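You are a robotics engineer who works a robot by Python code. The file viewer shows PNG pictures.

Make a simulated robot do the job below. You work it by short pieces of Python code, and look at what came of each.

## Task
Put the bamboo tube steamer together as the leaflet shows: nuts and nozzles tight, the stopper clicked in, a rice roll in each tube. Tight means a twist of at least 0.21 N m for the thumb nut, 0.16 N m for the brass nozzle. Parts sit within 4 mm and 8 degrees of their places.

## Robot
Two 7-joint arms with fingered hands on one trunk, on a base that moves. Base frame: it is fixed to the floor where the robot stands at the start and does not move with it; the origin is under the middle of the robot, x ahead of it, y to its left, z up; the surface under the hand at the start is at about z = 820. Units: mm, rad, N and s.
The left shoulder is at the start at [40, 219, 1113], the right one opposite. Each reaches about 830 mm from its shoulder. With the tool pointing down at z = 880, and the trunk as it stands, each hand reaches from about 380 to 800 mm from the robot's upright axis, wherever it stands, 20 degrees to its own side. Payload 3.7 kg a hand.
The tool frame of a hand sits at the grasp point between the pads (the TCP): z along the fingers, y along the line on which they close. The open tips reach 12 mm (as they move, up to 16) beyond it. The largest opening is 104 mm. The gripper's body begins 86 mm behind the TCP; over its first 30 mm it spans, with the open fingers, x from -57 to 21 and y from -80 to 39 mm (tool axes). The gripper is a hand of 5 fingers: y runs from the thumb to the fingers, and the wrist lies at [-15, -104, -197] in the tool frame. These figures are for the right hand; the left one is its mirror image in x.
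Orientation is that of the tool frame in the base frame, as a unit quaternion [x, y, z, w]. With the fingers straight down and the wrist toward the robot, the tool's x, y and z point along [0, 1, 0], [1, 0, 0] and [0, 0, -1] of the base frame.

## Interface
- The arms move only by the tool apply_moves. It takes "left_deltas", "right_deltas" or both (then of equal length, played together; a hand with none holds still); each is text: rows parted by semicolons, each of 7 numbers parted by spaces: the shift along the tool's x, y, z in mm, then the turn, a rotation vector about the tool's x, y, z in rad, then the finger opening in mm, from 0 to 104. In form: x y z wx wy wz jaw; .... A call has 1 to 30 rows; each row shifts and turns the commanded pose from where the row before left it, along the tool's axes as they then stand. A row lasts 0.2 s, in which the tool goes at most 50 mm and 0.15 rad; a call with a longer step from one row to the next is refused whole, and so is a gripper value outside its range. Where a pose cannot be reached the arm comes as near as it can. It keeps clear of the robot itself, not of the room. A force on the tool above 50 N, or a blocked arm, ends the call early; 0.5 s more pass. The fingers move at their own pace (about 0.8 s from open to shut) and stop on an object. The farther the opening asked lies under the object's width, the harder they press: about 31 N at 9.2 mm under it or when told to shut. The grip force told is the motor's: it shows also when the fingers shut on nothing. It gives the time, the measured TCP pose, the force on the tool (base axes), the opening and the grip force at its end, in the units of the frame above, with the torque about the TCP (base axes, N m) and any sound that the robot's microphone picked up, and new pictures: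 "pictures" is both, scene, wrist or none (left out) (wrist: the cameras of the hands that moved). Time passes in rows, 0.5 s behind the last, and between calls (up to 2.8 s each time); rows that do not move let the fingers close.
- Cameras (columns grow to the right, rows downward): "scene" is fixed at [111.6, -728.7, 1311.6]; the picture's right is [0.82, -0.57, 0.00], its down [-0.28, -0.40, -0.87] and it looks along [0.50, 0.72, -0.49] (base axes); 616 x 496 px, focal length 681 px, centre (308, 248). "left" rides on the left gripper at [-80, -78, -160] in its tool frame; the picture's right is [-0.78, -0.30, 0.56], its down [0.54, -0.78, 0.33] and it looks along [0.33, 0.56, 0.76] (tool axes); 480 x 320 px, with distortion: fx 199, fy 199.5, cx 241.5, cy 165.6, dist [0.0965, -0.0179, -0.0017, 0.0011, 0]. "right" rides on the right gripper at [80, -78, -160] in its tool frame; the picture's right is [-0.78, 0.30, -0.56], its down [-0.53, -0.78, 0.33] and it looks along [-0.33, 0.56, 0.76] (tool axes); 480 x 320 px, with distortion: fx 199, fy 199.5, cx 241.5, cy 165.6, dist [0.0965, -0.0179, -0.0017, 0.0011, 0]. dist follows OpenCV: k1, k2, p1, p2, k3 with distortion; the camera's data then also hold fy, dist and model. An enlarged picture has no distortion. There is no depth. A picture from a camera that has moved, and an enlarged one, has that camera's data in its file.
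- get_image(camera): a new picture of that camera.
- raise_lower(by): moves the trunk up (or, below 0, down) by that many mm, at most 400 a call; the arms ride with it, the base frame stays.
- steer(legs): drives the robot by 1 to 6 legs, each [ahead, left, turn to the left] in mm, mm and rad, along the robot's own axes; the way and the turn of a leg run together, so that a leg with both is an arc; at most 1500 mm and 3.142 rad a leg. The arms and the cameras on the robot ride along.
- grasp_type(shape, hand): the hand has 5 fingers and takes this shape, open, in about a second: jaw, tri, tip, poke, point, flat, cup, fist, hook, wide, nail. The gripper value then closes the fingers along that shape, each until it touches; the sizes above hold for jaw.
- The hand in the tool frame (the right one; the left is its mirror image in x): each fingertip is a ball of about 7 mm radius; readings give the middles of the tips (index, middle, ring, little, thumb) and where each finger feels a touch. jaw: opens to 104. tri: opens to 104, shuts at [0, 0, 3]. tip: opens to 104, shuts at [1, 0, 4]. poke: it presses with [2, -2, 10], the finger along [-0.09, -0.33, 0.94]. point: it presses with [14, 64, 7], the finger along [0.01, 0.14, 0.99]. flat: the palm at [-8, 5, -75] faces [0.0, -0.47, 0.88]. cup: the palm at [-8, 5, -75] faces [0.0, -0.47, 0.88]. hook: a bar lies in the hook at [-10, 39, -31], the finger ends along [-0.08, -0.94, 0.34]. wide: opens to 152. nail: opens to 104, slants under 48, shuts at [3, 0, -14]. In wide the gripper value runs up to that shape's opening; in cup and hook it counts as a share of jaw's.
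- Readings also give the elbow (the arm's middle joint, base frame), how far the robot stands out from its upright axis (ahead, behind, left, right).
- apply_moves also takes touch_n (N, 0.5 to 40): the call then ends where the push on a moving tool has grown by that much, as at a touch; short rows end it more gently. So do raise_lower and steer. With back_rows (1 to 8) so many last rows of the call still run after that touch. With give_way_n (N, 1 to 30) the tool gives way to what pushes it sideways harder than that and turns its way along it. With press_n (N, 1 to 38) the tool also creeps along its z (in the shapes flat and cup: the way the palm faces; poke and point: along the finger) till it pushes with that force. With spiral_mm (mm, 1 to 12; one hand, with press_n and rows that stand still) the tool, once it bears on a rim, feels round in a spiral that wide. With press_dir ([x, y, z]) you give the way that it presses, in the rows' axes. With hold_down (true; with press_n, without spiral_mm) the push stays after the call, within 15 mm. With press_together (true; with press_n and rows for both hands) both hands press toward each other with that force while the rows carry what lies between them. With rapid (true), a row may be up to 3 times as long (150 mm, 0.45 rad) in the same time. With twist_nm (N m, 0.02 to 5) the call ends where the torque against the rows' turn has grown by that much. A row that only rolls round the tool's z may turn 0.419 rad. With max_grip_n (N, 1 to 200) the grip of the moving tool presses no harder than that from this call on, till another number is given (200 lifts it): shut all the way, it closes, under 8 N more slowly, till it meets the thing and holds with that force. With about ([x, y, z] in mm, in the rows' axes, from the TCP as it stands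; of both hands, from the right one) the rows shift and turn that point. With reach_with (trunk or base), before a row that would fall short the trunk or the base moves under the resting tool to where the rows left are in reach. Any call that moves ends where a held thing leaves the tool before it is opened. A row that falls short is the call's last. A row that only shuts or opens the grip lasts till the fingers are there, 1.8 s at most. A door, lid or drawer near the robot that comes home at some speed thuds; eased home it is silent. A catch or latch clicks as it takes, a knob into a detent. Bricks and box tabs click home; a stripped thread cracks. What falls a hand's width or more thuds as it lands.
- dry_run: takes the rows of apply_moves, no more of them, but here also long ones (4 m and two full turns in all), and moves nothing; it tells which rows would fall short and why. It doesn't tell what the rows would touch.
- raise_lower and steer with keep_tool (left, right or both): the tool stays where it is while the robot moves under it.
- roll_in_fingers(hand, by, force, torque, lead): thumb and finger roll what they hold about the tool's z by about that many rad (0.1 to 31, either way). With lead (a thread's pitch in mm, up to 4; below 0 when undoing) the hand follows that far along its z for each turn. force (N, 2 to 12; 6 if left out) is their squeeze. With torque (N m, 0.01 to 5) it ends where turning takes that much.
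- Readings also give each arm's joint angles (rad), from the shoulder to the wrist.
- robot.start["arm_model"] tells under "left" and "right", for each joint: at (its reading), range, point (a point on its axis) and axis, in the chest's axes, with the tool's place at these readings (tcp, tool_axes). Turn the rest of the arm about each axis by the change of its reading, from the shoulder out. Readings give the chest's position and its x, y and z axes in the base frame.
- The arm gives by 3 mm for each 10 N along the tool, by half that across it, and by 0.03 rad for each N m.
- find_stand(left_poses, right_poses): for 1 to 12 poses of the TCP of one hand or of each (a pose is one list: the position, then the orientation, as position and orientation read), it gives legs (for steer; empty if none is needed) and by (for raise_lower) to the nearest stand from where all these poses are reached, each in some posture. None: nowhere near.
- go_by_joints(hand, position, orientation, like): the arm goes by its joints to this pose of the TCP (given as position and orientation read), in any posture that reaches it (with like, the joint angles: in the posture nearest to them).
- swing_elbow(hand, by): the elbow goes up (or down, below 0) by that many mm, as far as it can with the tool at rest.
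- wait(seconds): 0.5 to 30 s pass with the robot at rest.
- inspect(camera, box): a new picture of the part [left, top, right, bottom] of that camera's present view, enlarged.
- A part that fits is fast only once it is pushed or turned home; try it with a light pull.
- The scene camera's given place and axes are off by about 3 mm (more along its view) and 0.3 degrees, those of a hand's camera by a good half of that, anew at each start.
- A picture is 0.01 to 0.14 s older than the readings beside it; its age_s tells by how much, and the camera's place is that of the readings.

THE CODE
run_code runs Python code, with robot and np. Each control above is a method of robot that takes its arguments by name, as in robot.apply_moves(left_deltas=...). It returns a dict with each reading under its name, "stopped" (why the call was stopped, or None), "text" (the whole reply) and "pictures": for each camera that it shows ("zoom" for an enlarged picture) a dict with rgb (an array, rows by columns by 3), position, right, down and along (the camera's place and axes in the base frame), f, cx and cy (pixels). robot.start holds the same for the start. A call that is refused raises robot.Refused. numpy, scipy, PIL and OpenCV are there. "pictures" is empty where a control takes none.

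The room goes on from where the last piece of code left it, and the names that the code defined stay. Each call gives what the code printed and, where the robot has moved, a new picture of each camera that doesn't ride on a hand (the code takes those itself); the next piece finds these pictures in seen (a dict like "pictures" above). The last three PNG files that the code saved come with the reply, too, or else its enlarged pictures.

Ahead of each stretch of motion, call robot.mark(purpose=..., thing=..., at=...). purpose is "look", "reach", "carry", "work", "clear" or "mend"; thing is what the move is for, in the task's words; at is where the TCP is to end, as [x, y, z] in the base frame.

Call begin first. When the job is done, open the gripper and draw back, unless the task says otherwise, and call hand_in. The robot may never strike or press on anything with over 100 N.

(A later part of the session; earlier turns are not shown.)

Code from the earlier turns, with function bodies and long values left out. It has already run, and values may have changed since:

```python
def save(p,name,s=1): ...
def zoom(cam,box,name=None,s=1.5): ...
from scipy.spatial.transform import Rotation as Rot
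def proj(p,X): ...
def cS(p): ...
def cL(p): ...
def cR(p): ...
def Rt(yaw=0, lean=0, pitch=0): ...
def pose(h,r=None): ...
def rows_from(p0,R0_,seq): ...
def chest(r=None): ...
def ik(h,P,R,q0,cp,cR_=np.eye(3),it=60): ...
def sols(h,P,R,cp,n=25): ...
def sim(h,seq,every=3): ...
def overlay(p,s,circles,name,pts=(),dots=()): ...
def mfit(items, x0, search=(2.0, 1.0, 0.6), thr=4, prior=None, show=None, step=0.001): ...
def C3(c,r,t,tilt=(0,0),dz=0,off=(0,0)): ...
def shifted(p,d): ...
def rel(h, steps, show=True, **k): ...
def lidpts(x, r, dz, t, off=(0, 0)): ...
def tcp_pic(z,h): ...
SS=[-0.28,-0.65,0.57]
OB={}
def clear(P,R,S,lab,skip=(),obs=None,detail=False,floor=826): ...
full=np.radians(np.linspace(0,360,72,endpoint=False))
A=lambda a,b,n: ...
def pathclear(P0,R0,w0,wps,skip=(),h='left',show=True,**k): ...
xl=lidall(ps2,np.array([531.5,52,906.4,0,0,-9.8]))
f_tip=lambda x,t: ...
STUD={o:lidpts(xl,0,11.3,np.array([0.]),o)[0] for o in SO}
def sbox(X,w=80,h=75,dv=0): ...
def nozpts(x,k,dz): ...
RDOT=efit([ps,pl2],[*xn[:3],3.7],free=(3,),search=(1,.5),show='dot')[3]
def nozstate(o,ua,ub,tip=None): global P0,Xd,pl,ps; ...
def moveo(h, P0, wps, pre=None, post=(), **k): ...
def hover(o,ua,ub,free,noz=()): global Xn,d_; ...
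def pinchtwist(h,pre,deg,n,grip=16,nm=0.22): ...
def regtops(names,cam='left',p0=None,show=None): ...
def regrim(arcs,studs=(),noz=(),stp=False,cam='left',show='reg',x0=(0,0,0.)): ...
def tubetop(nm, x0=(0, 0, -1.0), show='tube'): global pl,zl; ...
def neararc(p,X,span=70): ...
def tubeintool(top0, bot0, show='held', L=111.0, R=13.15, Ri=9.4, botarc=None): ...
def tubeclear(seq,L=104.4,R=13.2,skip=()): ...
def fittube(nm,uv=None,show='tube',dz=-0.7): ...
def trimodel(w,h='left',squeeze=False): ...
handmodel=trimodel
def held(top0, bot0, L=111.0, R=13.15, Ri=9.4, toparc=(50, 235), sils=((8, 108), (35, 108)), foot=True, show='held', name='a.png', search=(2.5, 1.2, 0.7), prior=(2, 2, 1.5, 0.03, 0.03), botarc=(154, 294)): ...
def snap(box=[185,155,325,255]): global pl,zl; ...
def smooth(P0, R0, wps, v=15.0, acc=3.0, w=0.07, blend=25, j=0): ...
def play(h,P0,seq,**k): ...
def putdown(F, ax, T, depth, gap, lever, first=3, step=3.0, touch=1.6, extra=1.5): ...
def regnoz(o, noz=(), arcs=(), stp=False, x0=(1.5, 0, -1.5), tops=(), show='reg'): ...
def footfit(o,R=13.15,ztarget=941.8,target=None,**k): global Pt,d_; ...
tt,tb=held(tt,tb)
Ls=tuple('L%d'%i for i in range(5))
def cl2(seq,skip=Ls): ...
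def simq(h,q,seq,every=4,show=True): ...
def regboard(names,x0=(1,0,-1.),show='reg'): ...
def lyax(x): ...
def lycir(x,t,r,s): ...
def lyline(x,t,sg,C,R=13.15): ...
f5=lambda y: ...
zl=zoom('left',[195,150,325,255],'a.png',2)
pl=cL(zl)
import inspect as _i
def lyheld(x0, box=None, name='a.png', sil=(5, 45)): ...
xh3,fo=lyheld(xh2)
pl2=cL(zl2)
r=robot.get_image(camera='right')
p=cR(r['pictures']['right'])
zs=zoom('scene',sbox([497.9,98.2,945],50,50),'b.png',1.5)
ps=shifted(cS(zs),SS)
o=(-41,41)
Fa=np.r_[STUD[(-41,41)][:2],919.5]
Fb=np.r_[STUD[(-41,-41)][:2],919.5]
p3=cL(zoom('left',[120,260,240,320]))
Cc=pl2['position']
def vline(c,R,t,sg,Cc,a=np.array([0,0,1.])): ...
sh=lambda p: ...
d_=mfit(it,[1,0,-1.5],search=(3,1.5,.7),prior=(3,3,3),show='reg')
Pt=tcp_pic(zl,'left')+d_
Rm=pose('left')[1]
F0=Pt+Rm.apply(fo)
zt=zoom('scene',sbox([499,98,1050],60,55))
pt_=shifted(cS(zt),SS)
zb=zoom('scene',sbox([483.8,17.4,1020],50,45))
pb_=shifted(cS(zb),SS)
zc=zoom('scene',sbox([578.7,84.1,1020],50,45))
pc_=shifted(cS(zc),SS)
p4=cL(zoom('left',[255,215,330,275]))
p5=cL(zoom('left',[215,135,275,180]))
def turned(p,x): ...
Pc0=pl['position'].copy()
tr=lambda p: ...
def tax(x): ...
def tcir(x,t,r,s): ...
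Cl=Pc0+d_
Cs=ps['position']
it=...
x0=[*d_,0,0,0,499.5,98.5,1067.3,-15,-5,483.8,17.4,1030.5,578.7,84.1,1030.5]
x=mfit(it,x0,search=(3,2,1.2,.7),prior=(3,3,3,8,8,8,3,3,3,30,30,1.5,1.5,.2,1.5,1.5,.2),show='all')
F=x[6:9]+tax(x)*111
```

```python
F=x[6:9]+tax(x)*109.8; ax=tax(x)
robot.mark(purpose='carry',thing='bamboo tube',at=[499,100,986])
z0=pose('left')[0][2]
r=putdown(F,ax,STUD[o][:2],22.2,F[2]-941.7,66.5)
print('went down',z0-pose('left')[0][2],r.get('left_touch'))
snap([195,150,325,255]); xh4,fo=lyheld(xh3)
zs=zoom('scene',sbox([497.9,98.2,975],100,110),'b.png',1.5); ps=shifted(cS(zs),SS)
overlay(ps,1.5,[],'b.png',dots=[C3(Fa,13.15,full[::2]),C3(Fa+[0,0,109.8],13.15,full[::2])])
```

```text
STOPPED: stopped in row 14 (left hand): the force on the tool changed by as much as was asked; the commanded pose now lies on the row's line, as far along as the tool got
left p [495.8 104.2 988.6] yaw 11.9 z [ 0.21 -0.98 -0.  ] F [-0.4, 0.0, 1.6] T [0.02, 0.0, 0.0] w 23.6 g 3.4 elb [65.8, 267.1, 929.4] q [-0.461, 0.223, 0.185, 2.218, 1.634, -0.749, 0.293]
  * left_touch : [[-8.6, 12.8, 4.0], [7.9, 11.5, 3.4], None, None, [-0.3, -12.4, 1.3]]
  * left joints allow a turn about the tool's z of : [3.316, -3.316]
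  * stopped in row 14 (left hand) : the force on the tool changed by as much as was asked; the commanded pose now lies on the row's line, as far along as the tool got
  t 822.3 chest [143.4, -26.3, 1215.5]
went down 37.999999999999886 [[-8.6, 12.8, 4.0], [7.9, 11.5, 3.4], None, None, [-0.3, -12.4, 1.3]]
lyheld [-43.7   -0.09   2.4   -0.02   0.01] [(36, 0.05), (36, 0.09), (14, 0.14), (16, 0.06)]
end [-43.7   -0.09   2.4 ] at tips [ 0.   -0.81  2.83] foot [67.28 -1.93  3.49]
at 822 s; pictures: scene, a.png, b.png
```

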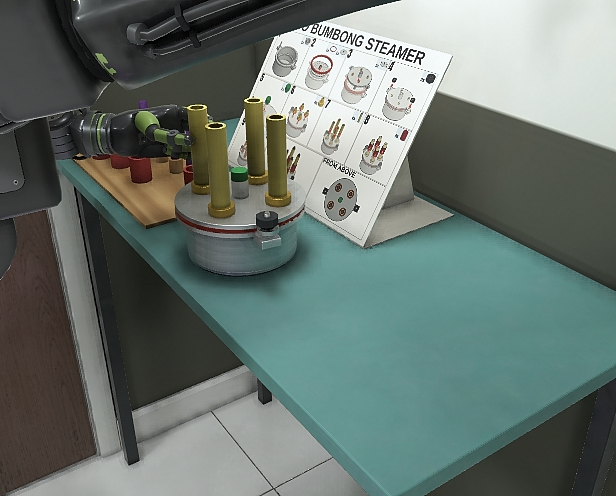

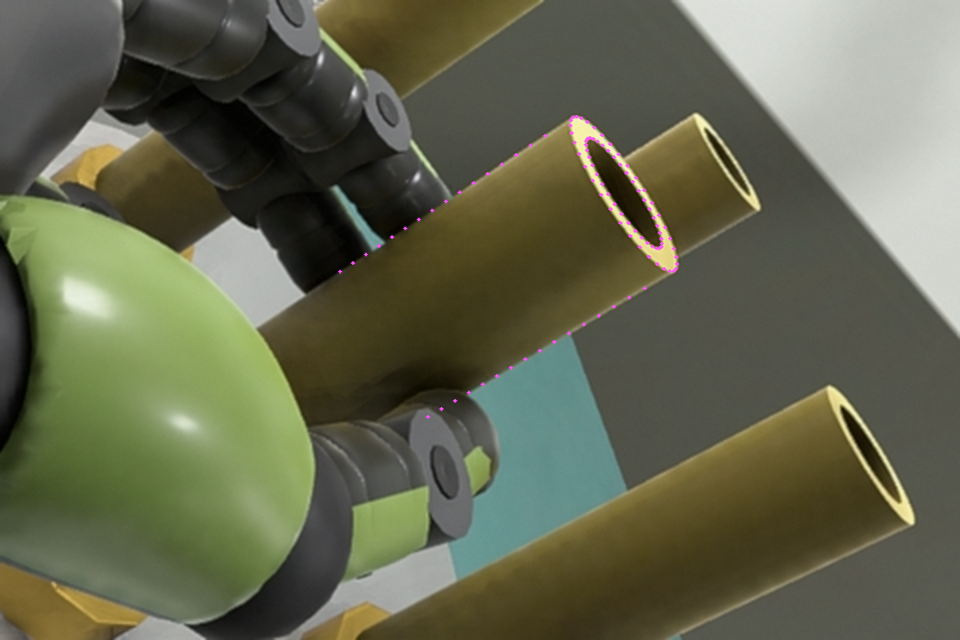

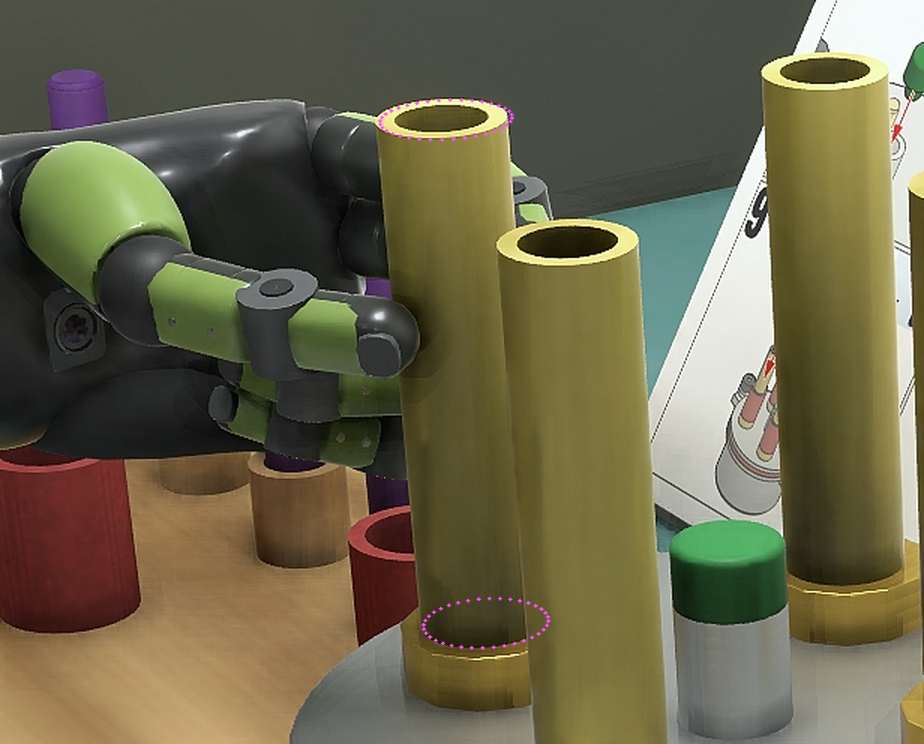

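```python
for k in Ls: OB.pop(k,None)
OB['B-4141']=[497.87,98.19,13.2,1029.5]
for k in('B41-41','B-41-41','B4141'): OB[k]=[*OB[k][:3],1029.5]
S,lab=handmodel(50)
for n in('S1','S2','S3','S4'):
    P=np.r_[OB[n][:2],872-9+3.5]
    print(n,[(yw,)+clear(P,Rt(yw),S,lab,(n,),detail=True)[0] for yw in range(-80,50,10)])
S,lab=handmodel(46)
for o in STUD:
    P=np.r_[STUD[o][:2],919.3+46-9+3.5]; nm='%d%d'%o
    print(o,[(yw,)+clear(P,Rt(yw),S,lab,('B'+nm,'Z'+nm,'F'+nm),detail=True)[0] for yw in range(-70,10,10)])
for dz in(0,3,6,10):
    print(dz,clear(P+[0,0,dz],Rt(-40),S,lab,obs={'t':[*P[:2],13.2,1029.5],'x':[0,0,1,0]},detail=True)[0])
am=robot.start['arm_model']['left']; print([j['range'] for j in am['joints']] if 'joints' in am else am)
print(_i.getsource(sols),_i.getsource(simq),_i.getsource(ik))
```

```text
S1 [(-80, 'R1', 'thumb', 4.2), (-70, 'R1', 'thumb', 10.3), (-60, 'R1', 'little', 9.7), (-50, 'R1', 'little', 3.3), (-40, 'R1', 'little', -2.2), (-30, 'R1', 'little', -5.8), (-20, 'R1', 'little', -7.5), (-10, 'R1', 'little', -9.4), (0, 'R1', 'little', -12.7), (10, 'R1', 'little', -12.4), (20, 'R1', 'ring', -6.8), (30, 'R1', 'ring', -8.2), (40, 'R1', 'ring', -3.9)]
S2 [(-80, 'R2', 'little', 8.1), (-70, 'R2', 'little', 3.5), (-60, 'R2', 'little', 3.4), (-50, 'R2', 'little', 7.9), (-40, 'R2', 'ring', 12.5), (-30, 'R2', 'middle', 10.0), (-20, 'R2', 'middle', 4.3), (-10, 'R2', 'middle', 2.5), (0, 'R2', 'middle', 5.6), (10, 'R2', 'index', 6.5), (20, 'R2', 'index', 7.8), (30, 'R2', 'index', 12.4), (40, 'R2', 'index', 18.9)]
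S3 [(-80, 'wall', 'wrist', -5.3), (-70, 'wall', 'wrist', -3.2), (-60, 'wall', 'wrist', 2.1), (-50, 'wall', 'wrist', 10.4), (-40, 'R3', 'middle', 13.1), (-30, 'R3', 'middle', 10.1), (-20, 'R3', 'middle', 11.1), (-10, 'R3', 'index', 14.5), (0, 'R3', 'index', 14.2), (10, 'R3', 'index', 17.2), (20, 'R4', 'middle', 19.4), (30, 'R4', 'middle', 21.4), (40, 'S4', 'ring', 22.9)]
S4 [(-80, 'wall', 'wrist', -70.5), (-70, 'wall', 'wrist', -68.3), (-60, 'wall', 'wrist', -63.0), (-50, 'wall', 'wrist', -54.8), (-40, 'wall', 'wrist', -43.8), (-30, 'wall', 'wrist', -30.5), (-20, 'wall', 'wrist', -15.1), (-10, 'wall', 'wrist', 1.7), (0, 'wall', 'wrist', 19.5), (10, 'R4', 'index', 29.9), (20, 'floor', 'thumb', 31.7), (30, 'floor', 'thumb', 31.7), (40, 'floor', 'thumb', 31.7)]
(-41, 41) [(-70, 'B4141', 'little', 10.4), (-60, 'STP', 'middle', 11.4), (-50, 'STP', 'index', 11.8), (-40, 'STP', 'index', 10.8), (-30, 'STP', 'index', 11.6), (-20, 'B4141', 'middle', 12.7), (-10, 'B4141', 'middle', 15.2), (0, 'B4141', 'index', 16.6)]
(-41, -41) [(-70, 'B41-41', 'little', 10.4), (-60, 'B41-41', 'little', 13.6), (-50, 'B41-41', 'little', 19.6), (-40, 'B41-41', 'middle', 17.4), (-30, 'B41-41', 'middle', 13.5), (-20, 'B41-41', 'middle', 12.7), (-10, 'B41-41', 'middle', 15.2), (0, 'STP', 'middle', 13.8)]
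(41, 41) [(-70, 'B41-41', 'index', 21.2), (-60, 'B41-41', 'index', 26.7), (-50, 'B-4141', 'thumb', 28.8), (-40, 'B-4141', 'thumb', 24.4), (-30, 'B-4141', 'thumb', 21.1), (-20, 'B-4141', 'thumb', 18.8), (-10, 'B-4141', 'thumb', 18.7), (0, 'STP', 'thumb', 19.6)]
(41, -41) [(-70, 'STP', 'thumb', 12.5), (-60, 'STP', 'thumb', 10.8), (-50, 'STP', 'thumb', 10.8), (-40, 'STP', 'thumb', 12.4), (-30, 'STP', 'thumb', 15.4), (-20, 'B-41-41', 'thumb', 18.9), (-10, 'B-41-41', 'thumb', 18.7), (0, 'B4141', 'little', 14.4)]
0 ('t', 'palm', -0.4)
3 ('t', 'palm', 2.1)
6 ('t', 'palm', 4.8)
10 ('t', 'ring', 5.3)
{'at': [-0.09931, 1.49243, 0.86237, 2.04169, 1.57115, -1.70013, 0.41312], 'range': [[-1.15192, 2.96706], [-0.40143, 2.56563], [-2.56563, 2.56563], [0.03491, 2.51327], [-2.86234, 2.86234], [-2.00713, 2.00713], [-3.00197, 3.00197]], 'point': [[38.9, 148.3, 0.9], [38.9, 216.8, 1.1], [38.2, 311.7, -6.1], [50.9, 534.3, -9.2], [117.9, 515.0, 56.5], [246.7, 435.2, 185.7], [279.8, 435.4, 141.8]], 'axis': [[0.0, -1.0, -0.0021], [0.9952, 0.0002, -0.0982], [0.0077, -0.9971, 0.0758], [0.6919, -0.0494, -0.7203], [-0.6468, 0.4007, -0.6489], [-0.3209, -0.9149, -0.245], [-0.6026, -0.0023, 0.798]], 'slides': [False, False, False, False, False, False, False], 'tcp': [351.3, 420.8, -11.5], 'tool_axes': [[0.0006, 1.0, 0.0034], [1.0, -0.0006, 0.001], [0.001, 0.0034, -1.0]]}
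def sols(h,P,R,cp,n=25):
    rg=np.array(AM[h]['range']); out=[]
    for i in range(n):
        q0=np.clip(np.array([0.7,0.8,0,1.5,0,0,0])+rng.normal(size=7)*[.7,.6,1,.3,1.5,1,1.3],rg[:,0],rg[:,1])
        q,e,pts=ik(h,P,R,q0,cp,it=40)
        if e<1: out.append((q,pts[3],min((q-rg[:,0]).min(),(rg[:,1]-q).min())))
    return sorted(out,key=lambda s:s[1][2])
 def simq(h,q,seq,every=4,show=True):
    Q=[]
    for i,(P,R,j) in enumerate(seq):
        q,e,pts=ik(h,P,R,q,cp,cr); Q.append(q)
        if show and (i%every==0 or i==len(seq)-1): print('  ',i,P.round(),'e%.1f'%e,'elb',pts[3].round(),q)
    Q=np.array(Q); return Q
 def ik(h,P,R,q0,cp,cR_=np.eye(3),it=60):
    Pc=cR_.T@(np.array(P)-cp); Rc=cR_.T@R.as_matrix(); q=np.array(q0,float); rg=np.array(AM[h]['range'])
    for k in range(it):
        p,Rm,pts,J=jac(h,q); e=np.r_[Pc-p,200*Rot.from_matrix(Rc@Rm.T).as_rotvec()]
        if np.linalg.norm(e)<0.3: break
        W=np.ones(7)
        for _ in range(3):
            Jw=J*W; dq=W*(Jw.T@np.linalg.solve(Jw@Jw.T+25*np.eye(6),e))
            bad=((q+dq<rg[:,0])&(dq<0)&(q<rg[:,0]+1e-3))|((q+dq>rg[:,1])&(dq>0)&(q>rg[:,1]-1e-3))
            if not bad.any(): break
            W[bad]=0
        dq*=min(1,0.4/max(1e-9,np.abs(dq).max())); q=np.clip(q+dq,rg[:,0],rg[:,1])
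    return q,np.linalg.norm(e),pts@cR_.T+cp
at 822 s; pictures: none, as the robot has not moved
```

```python
cp,cr=chest()
for P,yw in (([557.7,258.2,866],-65),([578.7,84.1,1080],-55),([578.7,84.1,962],-55),([503.5,365.8,866],-35),([497.9,98.2,1080],-35),([483.7,515.5,866],10),([483.8,17.4,1135],-40)):
    ss=sols('left',P,Rt(yw),cp,30); print(P,yw)
    for q,e,m in ss[::max(1,len(ss)//4)]: print('    ',q.round(2),e.round(),round(m,2))
```

```text
[557.7, 258.2, 866] -65
     [ 0.3   0.16  0.42  1.79 -2.39  2.01  1.94] [292. 251. 925.] 0.0
     [ 0.24  0.93 -0.28  1.79  1.44 -1.26 -0.83] [ 247.  443. 1034.] 0.72
     [ 0.7   1.23 -1.02  1.79 -1.42  0.87  2.31] [ 270.  484. 1130.] 0.7
     [ 1.54  1.24 -2.05  1.79  2.04 -0.59 -0.97] [ 302.  485. 1204.] 0.52
     [-1.03  2.39  0.08  1.79 -2.59 -0.39 -2.28] [ 392.  406. 1319.] 0.12
[578.7, 84.1, 1080] -55
     [ 0.83  0.3  -0.26  2.04  1.02 -2.   -0.06] [ 420.  279. 1025.] 0.0
     [ 0.94  0.56 -0.51  2.04  1.22 -1.73  0.08] [ 415.  351. 1070.] 0.27
     [ 1.2   0.8  -0.89  2.04  1.41 -1.4   0.16] [ 404.  407. 1145.] 0.48
     [ 2.14  0.86 -2.06  2.04  1.79 -0.74  0.14] [ 372.  420. 1327.] 0.48
     [ 2.5   0.61 -2.57  2.04 -0.85  0.38  2.95] [ 354.  364. 1420.] 0.0
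[578.7, 84.1, 962] -55
     [ 0.45 -0.01 -0.04  2.04  0.56 -1.99 -0.55] [337. 188. 939.] 0.02
     [ 0.54  0.43 -0.38  2.04  0.93 -1.66 -0.19] [348. 318. 977.] 0.35
     [ 0.99  0.85 -1.05  2.04  1.2  -1.14  0.1 ] [ 372.  419. 1103.] 0.47
     [ 1.2   0.91 -1.31  2.04  1.26 -0.99  0.16] [ 380.  429. 1145.] 0.47
     [-0.95  2.57  0.53  2.04 -1.72  0.16 -2.63] [ 413.  355. 1362.] 0.0
[503.5, 365.8, 866] -35
     [ 0.17  0.17  0.78  1.93  0.69 -1.95 -1.06] [249. 258. 913.] 0.06
     [-0.55  1.2   0.29  1.93  1.47 -0.83 -0.51] [ 142.  489. 1114.] 0.58
     [ 0.97  1.62 -1.53  1.93 -1.39  0.43  2.61] [ 186.  508. 1216.] 0.39
     [-0.6   1.97 -0.29  1.93 -2.86 -0.13 -1.96] [ 264.  485. 1303.] 0.0
     [2.07 0.44 2.57 1.93 1.72 0.93 0.26] [ 438.  335. 1338.] 0.0
[497.9, 98.2, 1080] -35
     [ 0.84  0.56 -0.41  2.44  1.09 -1.99  0.58] [ 398.  351. 1047.] 0.02
     [ 0.97  0.75 -0.6   2.44  1.18 -1.77  0.69] [ 390.  399. 1096.] 0.07
     [ 1.57  1.03 -1.3   2.44  1.31 -1.3   0.85] [ 362.  453. 1223.] 0.07
     [-1.15  2.1   1.38  2.44  1.35 -1.08  0.9 ] [ 346.  454. 1287.] 0.01
     [-0.35  2.57  0.43  2.44 -1.79  0.34 -1.99] [ 292.  356. 1465.] 0.0
[483.7, 515.5, 866] 10
     [ 0.25  0.22  1.06  1.82 -2.75  1.71  2.36] [268. 279. 924.] 0.11
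     [-0.39  0.72  0.68  1.82 -2.22  1.2   3.  ] [110. 411. 999.] 0.0
     [-1.15  1.23  0.77  1.82  1.14 -0.6   0.31] [ 104.  494. 1166.] 0.0
     [ 0.02  1.85 -0.9   1.82 -2.71  0.13 -1.69] [ 193.  500. 1290.] 0.16
[483.8, 17.4, 1135] -40
     [ 1.2   0.37 -0.67  2.34  1.2  -2.    0.83] [ 468.  294. 1123.] 0.01
     [ 1.23  0.4  -0.7   2.34  1.22 -1.96  0.85] [ 467.  303. 1131.] 0.04
     [ 1.58  0.65 -1.09  2.34 -1.76  1.56 -2.18] [ 445.  369. 1229.] 0.17
     [-0.51  2.57  0.93  2.34  1.69 -0.64  1.  ] [ 326.  349. 1452.] 0.0
at 822 s; pictures: none, as the robot has not moved
```

```python
Rm=pose('left')[1]; P0=np.array([498.3,101.0,985.8]); zb_=Rm.apply([0,0,1])
Rs1=Rt(-64); H1=np.r_[OB['S1'][:2],896]+Rs1.apply([0.6,0,0])
wps=[(P0-zb_*42+[0,0,8],Rm,46),(np.array([520,205,1010.]),Rt(-25,-48,0),48),(H1+[0,0,62],Rs1,48),(H1,Rs1,48)]
seq,m=pathclear(P0,Rm,44,wps,v=35,w=0.135,blend=25)
print(len(seq),m); print(robot.dry_run(left_deltas=rows_from(P0,Rm,seq[:30]))['text'][:200]); sim('left',seq,3)
```

```text
[495.6 113.9 988.3] yaw 12 45 [('B-4141', 'thumb', 11.5), ('earA', 'little', 26.2), ('pot', 'little', 35.3)]
[491.6 139.9 993.6] yaw 11 46 [('B-4141', 'thumb', 28.2), ('earA', 'ring', 40.1), ('Z-4141', 'middle', 53.4)]
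[494.7 152.7 996.6] yaw 6 46 [('B-4141', 'thumb', 38.2), ('earA', 'ring', 48.5), ('Z-4141', 'middle', 64.1)]
[498.8 161.1 998.8] yaw 1 47 [('B-4141', 'index', 45.7), ('earA', 'ring', 55.5), ('B4141', 'index', 67.2)]
[ 502.9  169.6 1000.9] yaw -4 47 [('B-4141', 'index', 51.9), ('earA', 'middle', 58.6), ('R1', 'little', 68.0)]
[ 507.   178.  1003.1] yaw -9 47 [('B-4141', 'index', 58.0), ('earA', 'middle', 60.9), ('R1', 'little', 69.9)]
[ 511.1  186.5 1005.3] yaw -14 47 [('earA', 'middle', 63.4), ('B-4141', 'index', 64.1), ('R1', 'little', 75.6)]
[ 515.2  195.  1007.4] yaw -19 48 [('earA', 'middle', 66.3), ('B-4141', 'index', 70.4), ('B4141', 'index', 79.9)]
[ 519.4  203.3 1008.7] yaw -24 48 [('earA', 'middle', 69.0), ('B-4141', 'index', 76.6), ('R1', 'little', 82.2)]
[ 523.9  210.5 1004.7] yaw -29 48 [('earA', 'middle', 68.1), ('R1', 'little', 81.8), ('B-4141', 'index', 82.2)]
[528.5 216.9 998.4] yaw -33 48 [('earA', 'middle', 66.0), ('R1', 'little', 80.9), ('B-4141', 'index', 87.3)]
[533.1 223.3 992.2] yaw -38 48 [('earA', 'middle', 64.4), ('R1', 'little', 80.2), ('B-4141', 'index', 92.5)]
[537.7 229.7 985.9] yaw -43 48 [('earA', 'index', 62.3), ('R1', 'little', 79.4), ('pot', 'index', 94.5)]
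[542.3 236.2 979.7] yaw -48 48 [('earA', 'index', 59.0), ('R1', 'thumb', 68.8), ('pot', 'index', 92.2)]
[546.8 242.6 973.5] yaw -53 48 [('earA', 'index', 56.7), ('R1', 'thumb', 56.8), ('S1', 'thumb', 89.5)]
[551.4 249.  967.2] yaw -57 48 [('R1', 'thumb', 45.2), ('earA', 'index', 55.9), ('S1', 'thumb', 83.6)]
[556.  255.4 960. ] yaw -62 48 [('R1', 'thumb', 33.6), ('earA', 'index', 56.3), ('S1', 'thumb', 77.5)]
[558.2 258.5 929.5] yaw -64 48 [('R1', 'thumb', 16.0), ('earA', 'index', 46.2), ('S1', 'thumb', 48.5)]
[558.2 258.5 907.2] yaw -64 48 [('R1', 'thumb', 15.3), ('S1', 'thumb', 27.3), ('earA', 'index', 42.6)]
[558.2 258.5 896. ] yaw -64 48 [('R1', 'thumb', 15.3), ('S1', 'thumb', 17.4), ('H1', 'thumb', 36.1)]
20 11.5
every row is in reach
left fingertips at the last pose, as now bent (base frame): [[556.0, 242.0, 895.0], [571.0, 249.0, 894.0], [576.0, 278.0, 958.0], [586.0, 284.0, 964.0], [546.0, 278.0, 895.0]]
   0 [496. 114. 988.] e0.0 elb [ 63. 270. 933.] [-0.46  0.24  0.22  2.2   1.69 -0.77  0.27]
   3 [499. 161. 999.] e0.0 elb [105. 350. 953.] [-0.36  0.5   0.33  2.14  1.78 -0.96  0.29]
   6 [ 511.  187. 1005.] e0.0 elb [173. 415. 992.] [-0.13  0.77  0.26  2.03  1.79 -1.18  0.25]
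   9 [ 524.  211. 1005.] e0.0 elb [ 230.  444. 1030.] [ 0.14  0.92  0.07  1.92  1.77 -1.36  0.09]
   12 [538. 230. 986.] e0.0 elb [ 253.  445. 1040.] [ 0.27  0.93 -0.03  1.87  1.68 -1.43 -0.23]
   15 [551. 249. 967.] e0.0 elb [ 265.  447. 1047.] [ 0.34  0.95 -0.12  1.88  1.56 -1.47 -0.52]
   18 [558. 259. 907.] e0.0 elb [ 253.  440. 1033.] [ 0.27  0.92 -0.18  1.85  1.43 -1.38 -0.75]
   19 [558. 259. 896.] e0.2 elb [ 251.  438. 1030.] [ 0.25  0.91 -0.19  1.84  1.42 -1.36 -0.77]
at 822 s; pictures: scene
```

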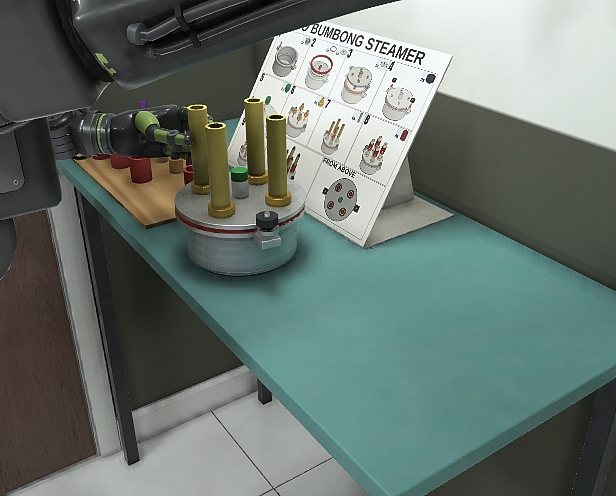

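```python
robot.mark(purpose='clear',thing='bamboo tube',at=(P0-zb_*38+[0,0,7]).round().tolist())
P1=P0-zb_*38+[0,0,7]
r=moveo('left',P0,[(P1,Rm,46)],pre=44,v=22,max_grip_n=2.5)
robot.mark(purpose='reach',thing='red sleeve',at=H1.round().tolist())
r=moveo('left',P1,[(np.array([520,205,1010.]),Rt(-25,-48,0),48),(H1+[0,0,62],Rs1,48),(H1,Rs1,48)],v=35,w=0.135,blend=25)
print(r['left_fingertips'])
snap([195,150,325,255]); save(zl,'a.png',2)
r=robot.get_image(camera='left'); save(r['pictures']['left'],'c.png',2)
zs=zoom('scene',sbox([531,50,975],150,130),'b.png',1.5)
```

```text
left p [488.8 140.1 996.4] yaw 11.9 z [ 0.21 -0.98 -0.  ] F [0.3, 0.8, 0.7] T [0.0, -0.01, 0.01] w 45.6 g 0.1 elb [54.2, 284.2, 940.5] q [-0.49, 0.271, 0.302, 2.21, 1.759, -0.806, 0.269]
  * left joints allow a turn about the tool's z of : [3.316, -3.316]
  t 824.4 chest [143.5, -26.2, 1215.5]
left p [555.6 262.5 898.8] yaw -63.7 z [-0.01  0.   -1.  ] F [0.2, -0.6, -0.6] T [0.03, -0.01, 0.01] w 47.0 g 0.0 elb [250.9, 444.7, 1034.2] q [0.244, 0.925, -0.187, 1.861, 1.424, -1.354, -0.745]
  * left joints allow a turn about the tool's z of : [2.793, -1.92]
  t 829.1 chest [145.0, -22.3, 1216.0]
[[-9.6, 29.2, 3.7], [8.1, 30.1, 3.5], [25.0, -6.7, -55.2], [36.3, -7.9, -61.5], [0.2, -31.0, 2.6]]
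at 829 s; pictures: scene, a.png, c.png, b.png
```

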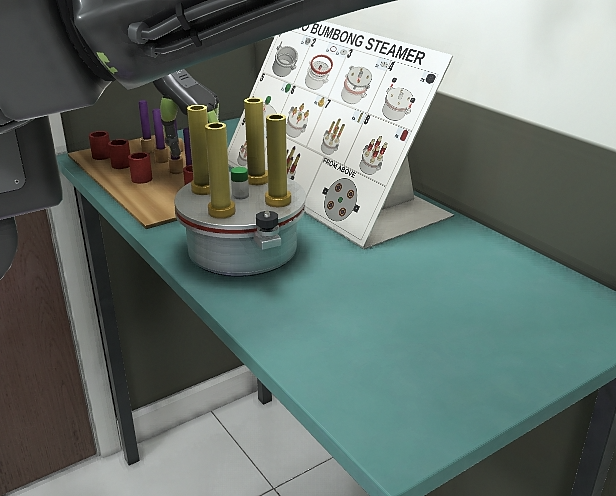

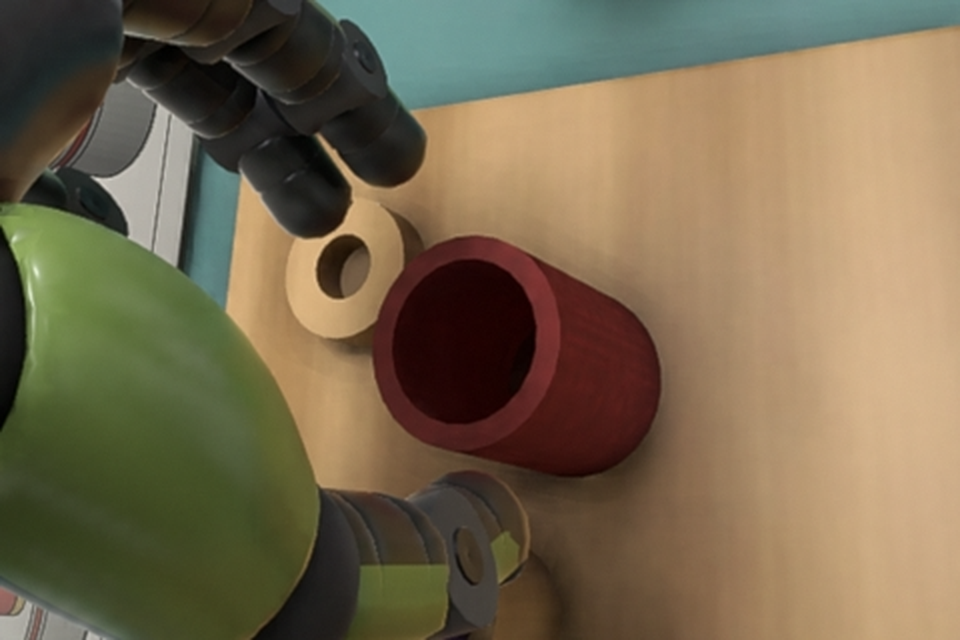

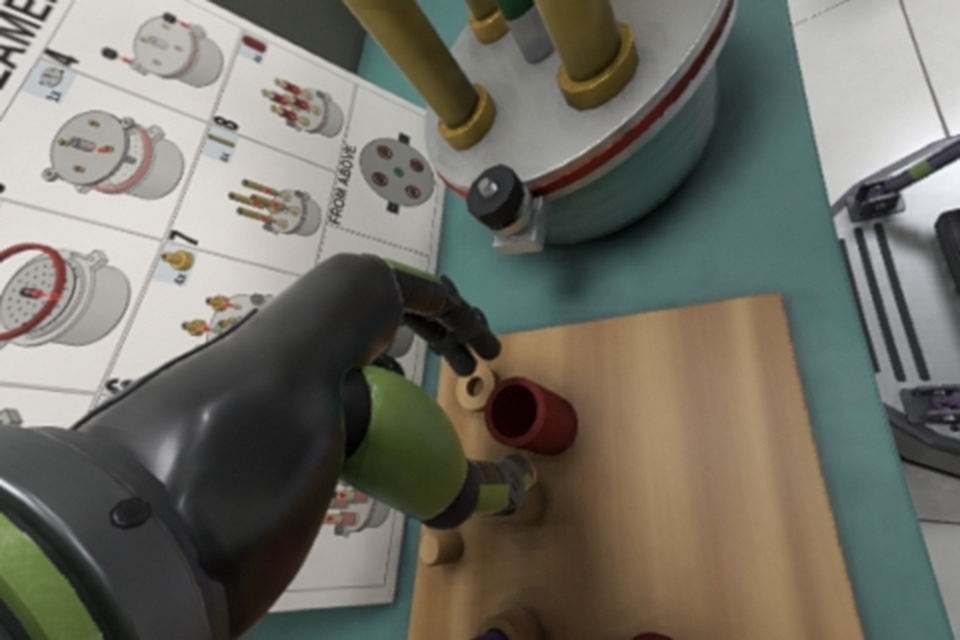

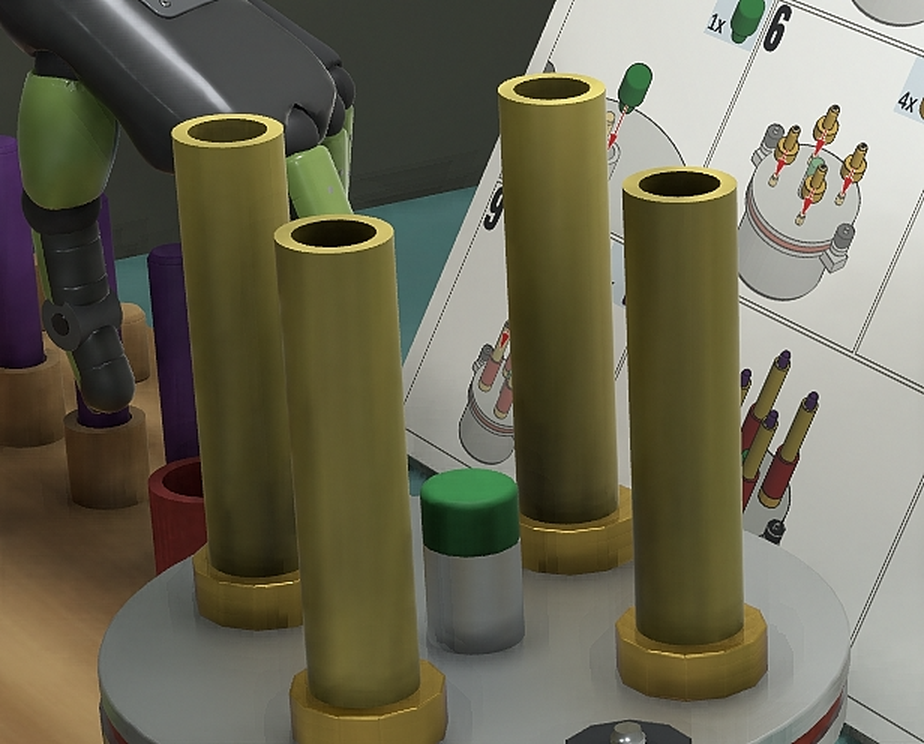

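```python
def fitsleeve(nm,x0,show='sleeve'):
    X=np.array([*OB[nm][:2],872.]); B=np.r_[X[:2],826]; f=lambda x:shifted(pl,x[:3]); Cc=pl['position']+np.array(x0)
    it=[(f,lambda x,t:C3(X,18.4,t),full[::2]),(f,lambda x,t:C3(X,14.4,t),full[::2]),(f,lambda x,t:C3(B,18.4,t),neararc(pl,B)),
        (f,lambda x,t:vline(B,18.4,t,1,Cc),np.linspace(3,43,10)),(f,lambda x,t:vline(B,18.4,t,-1,Cc),np.linspace(3,43,10))]
    x=mfit(it,x0,search=(3,1.6,1,.6),prior=(3,3,3),show=show); overlay(f(x),2,[],'a.png',dots=[g(x,t) for _,g,t in it])
    Pt=tcp_pic(zl,'left')+x; print('true tcp',Pt.round(2),'sleeve top in tool',pose('left')[1].inv().apply(X-Pt).round(2)); return Pt
Pt=fitsleeve('S1',H1-tcp_pic(zl,'left')+[0,2,0])
zoom('scene',[352,125,412,180],'b.png',1.5); zoom('scene',[225,130,310,200],'c.png',1.5);
```

```text
sleeve [ 1.37 -1.12 -0.79] [(34, 0.09), (36, 0.17), (30, 0.04), (10, 0.08), (10, 0.16)]
true tcp [557.54 261.31 897.64] sleeve top in tool [-1.11  2.89 25.64]
at 829 s; pictures: a.png, b.png, c.png
```

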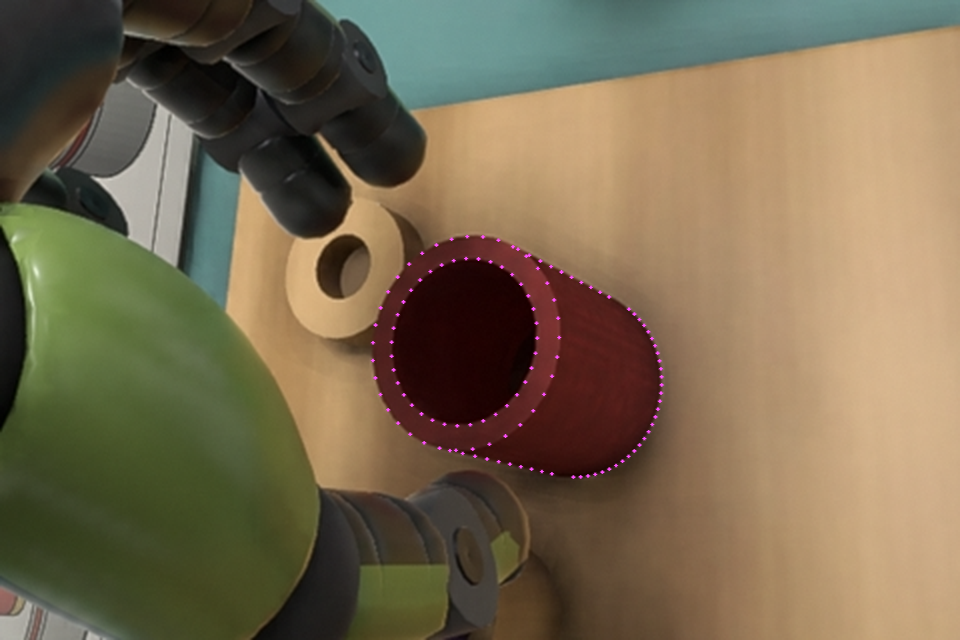

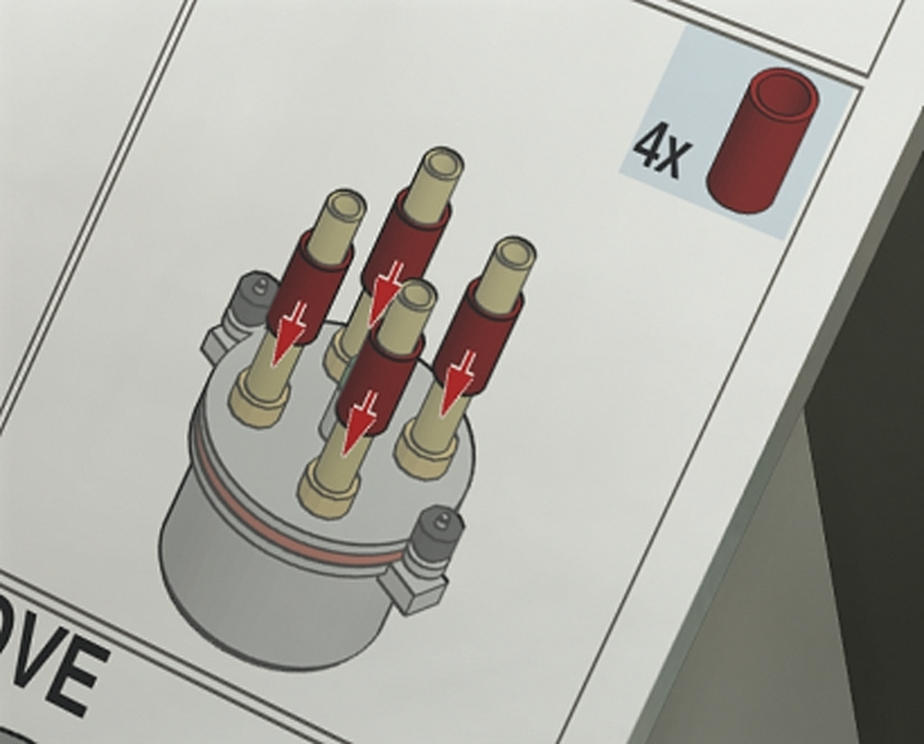

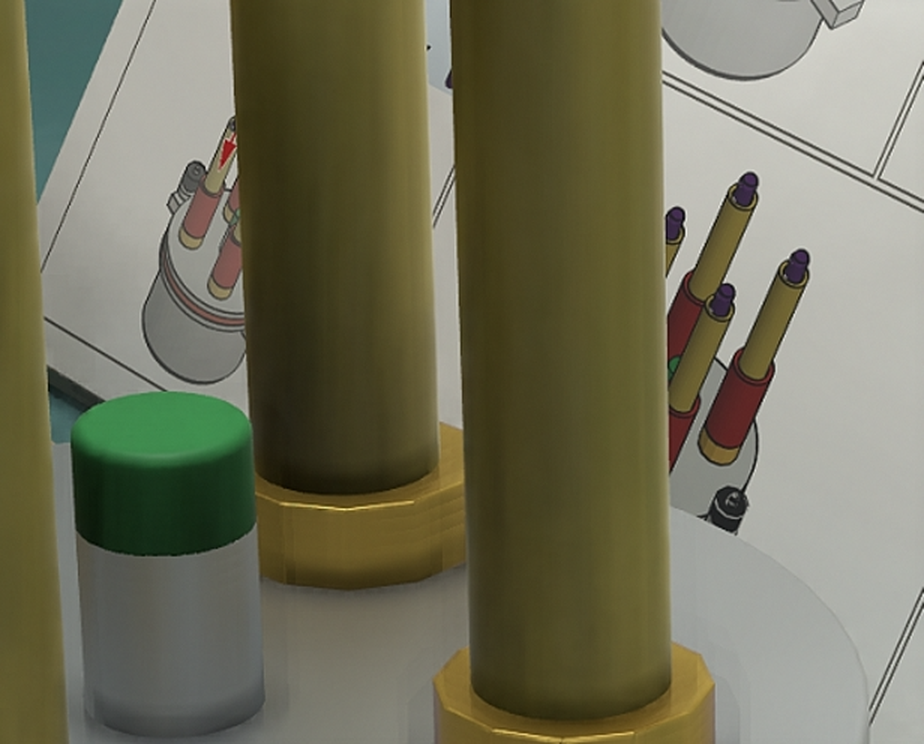

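```python
def down_to(nm,Pt,ztop,depth,jaw,off=(-0.5,0.1),v=11):
    Rm=pose('left')[1]; yaw=np.degrees(np.arctan2(*Rm.apply([0,1,0])[[1,0]])); Rn=Rt(yaw)
    G=np.r_[OB[nm][:2],ztop-depth+3.5]-Rn.apply([*off,0])
    robot.mark(purpose='reach',thing={'S':'red sleeve','R':'rice roll'}[nm[0]],at=G.round().tolist())
    moveo('left',Pt,[(np.r_[G[:2],Pt[2]-0.4*(Pt[2]-ztop-11)-3],Rn,jaw),(G,Rn,jaw)],v=v,blend=6); return G
G=down_to('S1',Pt,872,9,48)
snap([195,150,325,255]); Pt=fitsleeve('S1',G-tcp_pic(zl,'left')); print(G)
```

```text
left p [556.7 259.6 868.3] yaw -63.7 z [ 0.  0. -1.] F [-0.1, 0.9, 0.1] T [0.0, 0.0, 0.0] w 47.0 g 0.0 elb [240.7, 439.3, 1023.9] q [0.202, 0.894, -0.211, 1.826, 1.382, -1.293, -0.798]
  * left joints allow a turn about the tool's z of : [2.793, -2.618]
  t 830.4 chest [145.0, -22.4, 1216.0]
sleeve [0.93 0.04 0.89] [(35, 0.1), (36, 0.12), (30, 0.06), (9, 0.17), (10, 0.13)]
true tcp [558.15 258.08 868.04] sleeve top in tool [-0.34 -0.36 -3.96]
[558.08 258.55 866.5 ]
at 830 s; pictures: scene, a.png
```

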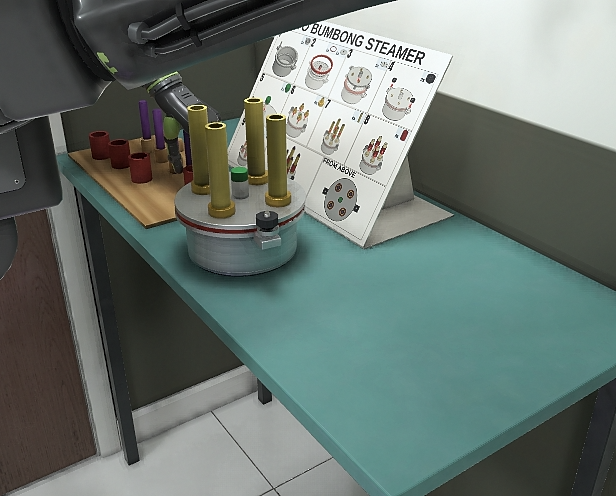

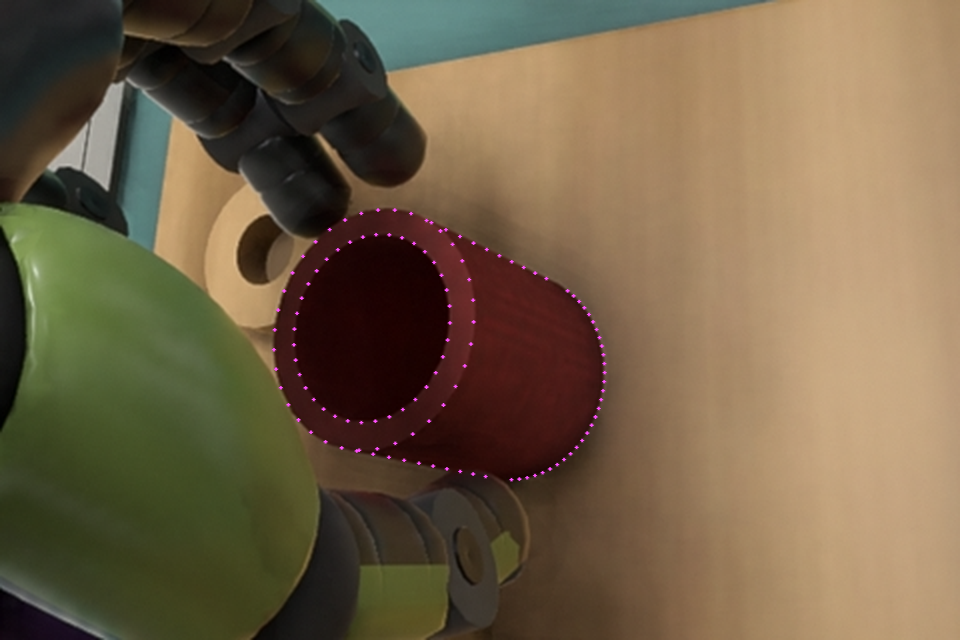

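```python
r=rel('left',[((0,0,-1.5),None,48),((0,0,0),None,0)],max_grip_n=2.5); print(r['left_fingertips'])
snap([195,150,325,255])
def heldS(t0=(-0.4,0,-5.5),b0=None):
    global tt,tb
    tt,tb=held(np.array(t0),np.array(t0)+[0,0,46] if b0 is None else b0,L=46.,R=18.4,Ri=14.4,toparc=(0,350),sils=((14,43),(14,43)),botarc=(160,290),prior=(2,2,1.5,.04,.04))
heldS()
```

```text
left p [556.2 259.9 866.9] yaw -63.7 z [ 0.  0. -1.] F [-0.3, 0.6, 0.0] T [0.02, 0.0, 0.0] w 29.9 g 2.2 elb [242.1, 440.8, 1023.0] q [0.201, 0.892, -0.211, 1.824, 1.379, -1.29, -0.799]
  * left_touch : [[-6.1, 13.5, 4.5], [7.2, 14.6, 3.8], None, None, [-0.3, -19.7, 3.5]]
  * left joints allow a turn about the tool's z of : [2.793, -2.618]
  t 831.9 chest [144.9, -22.4, 1216.0]
[[-8.8, 19.0, 4.1], [9.3, 20.7, 4.0], [25.1, -7.1, -56.0], [36.3, -7.9, -61.5], [0.0, -26.6, 3.2]]
held [ 5.18  4.4   3.97 -0.06 -0.08] [(13, 0.18), (5, 0.14), (18, 0.13), (16, 0.09), (5, 0.23)]
top [5.18 4.4  3.97] at tips [5.21 4.44] foot [ 2.47  0.59 49.74]
at 832 s; pictures: scene, a.png
```

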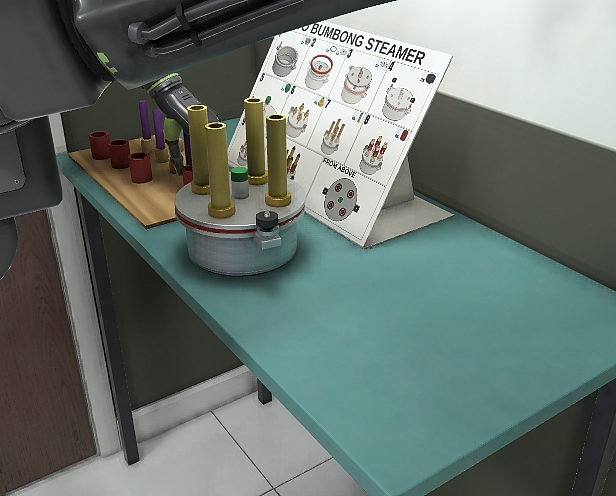

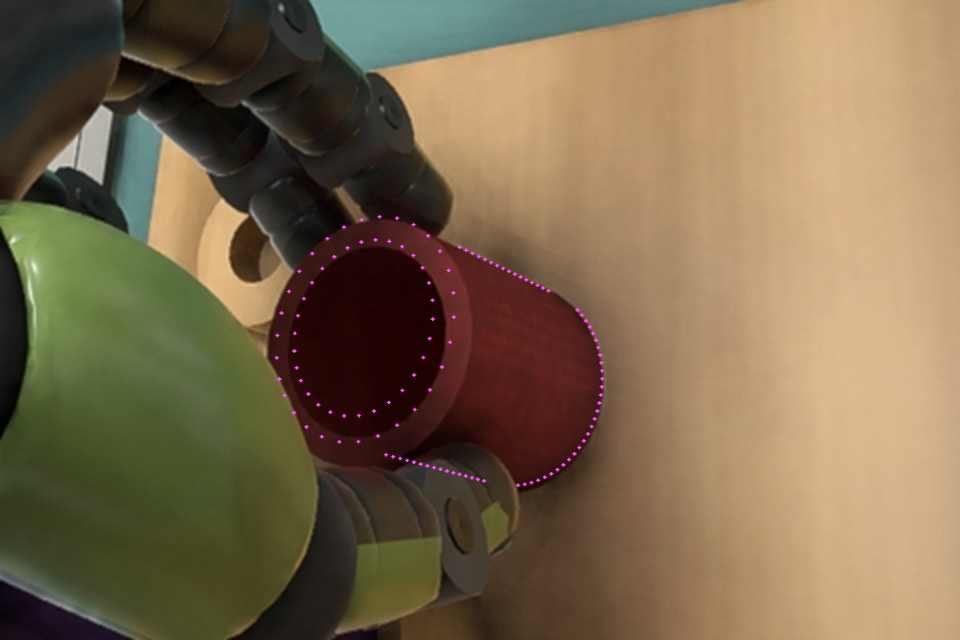

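```python
def heldS(t0=(-0.4,-2.6,-5.5),b0=None,search=(2.5,1.2,.7)):
    global tt,tb
    tt,tb=held(np.array(t0),np.array(t0)+[0,0,46] if b0 is None else np.array(b0),L=46.,R=18.4,Ri=14.4,toparc=(0,350),sils=((22,43),(2,10)),botarc=(160,270),prior=(1,1,1,.03,.03),search=search)
heldS((-0.4,-2.6,-5.5),(-0.4,-1.5,40.5))
```

```text
held [-0.21 -3.   -6.34 -0.    0.01] [(25, 0.11), (30, 0.11), (30, 0.05), (16, 0.05), (11, 0.09)]
top [-0.21 -3.   -6.34] at tips [-0.22 -2.94] foot [-0.27 -2.72 39.66]
at 832 s; pictures: a.png
```

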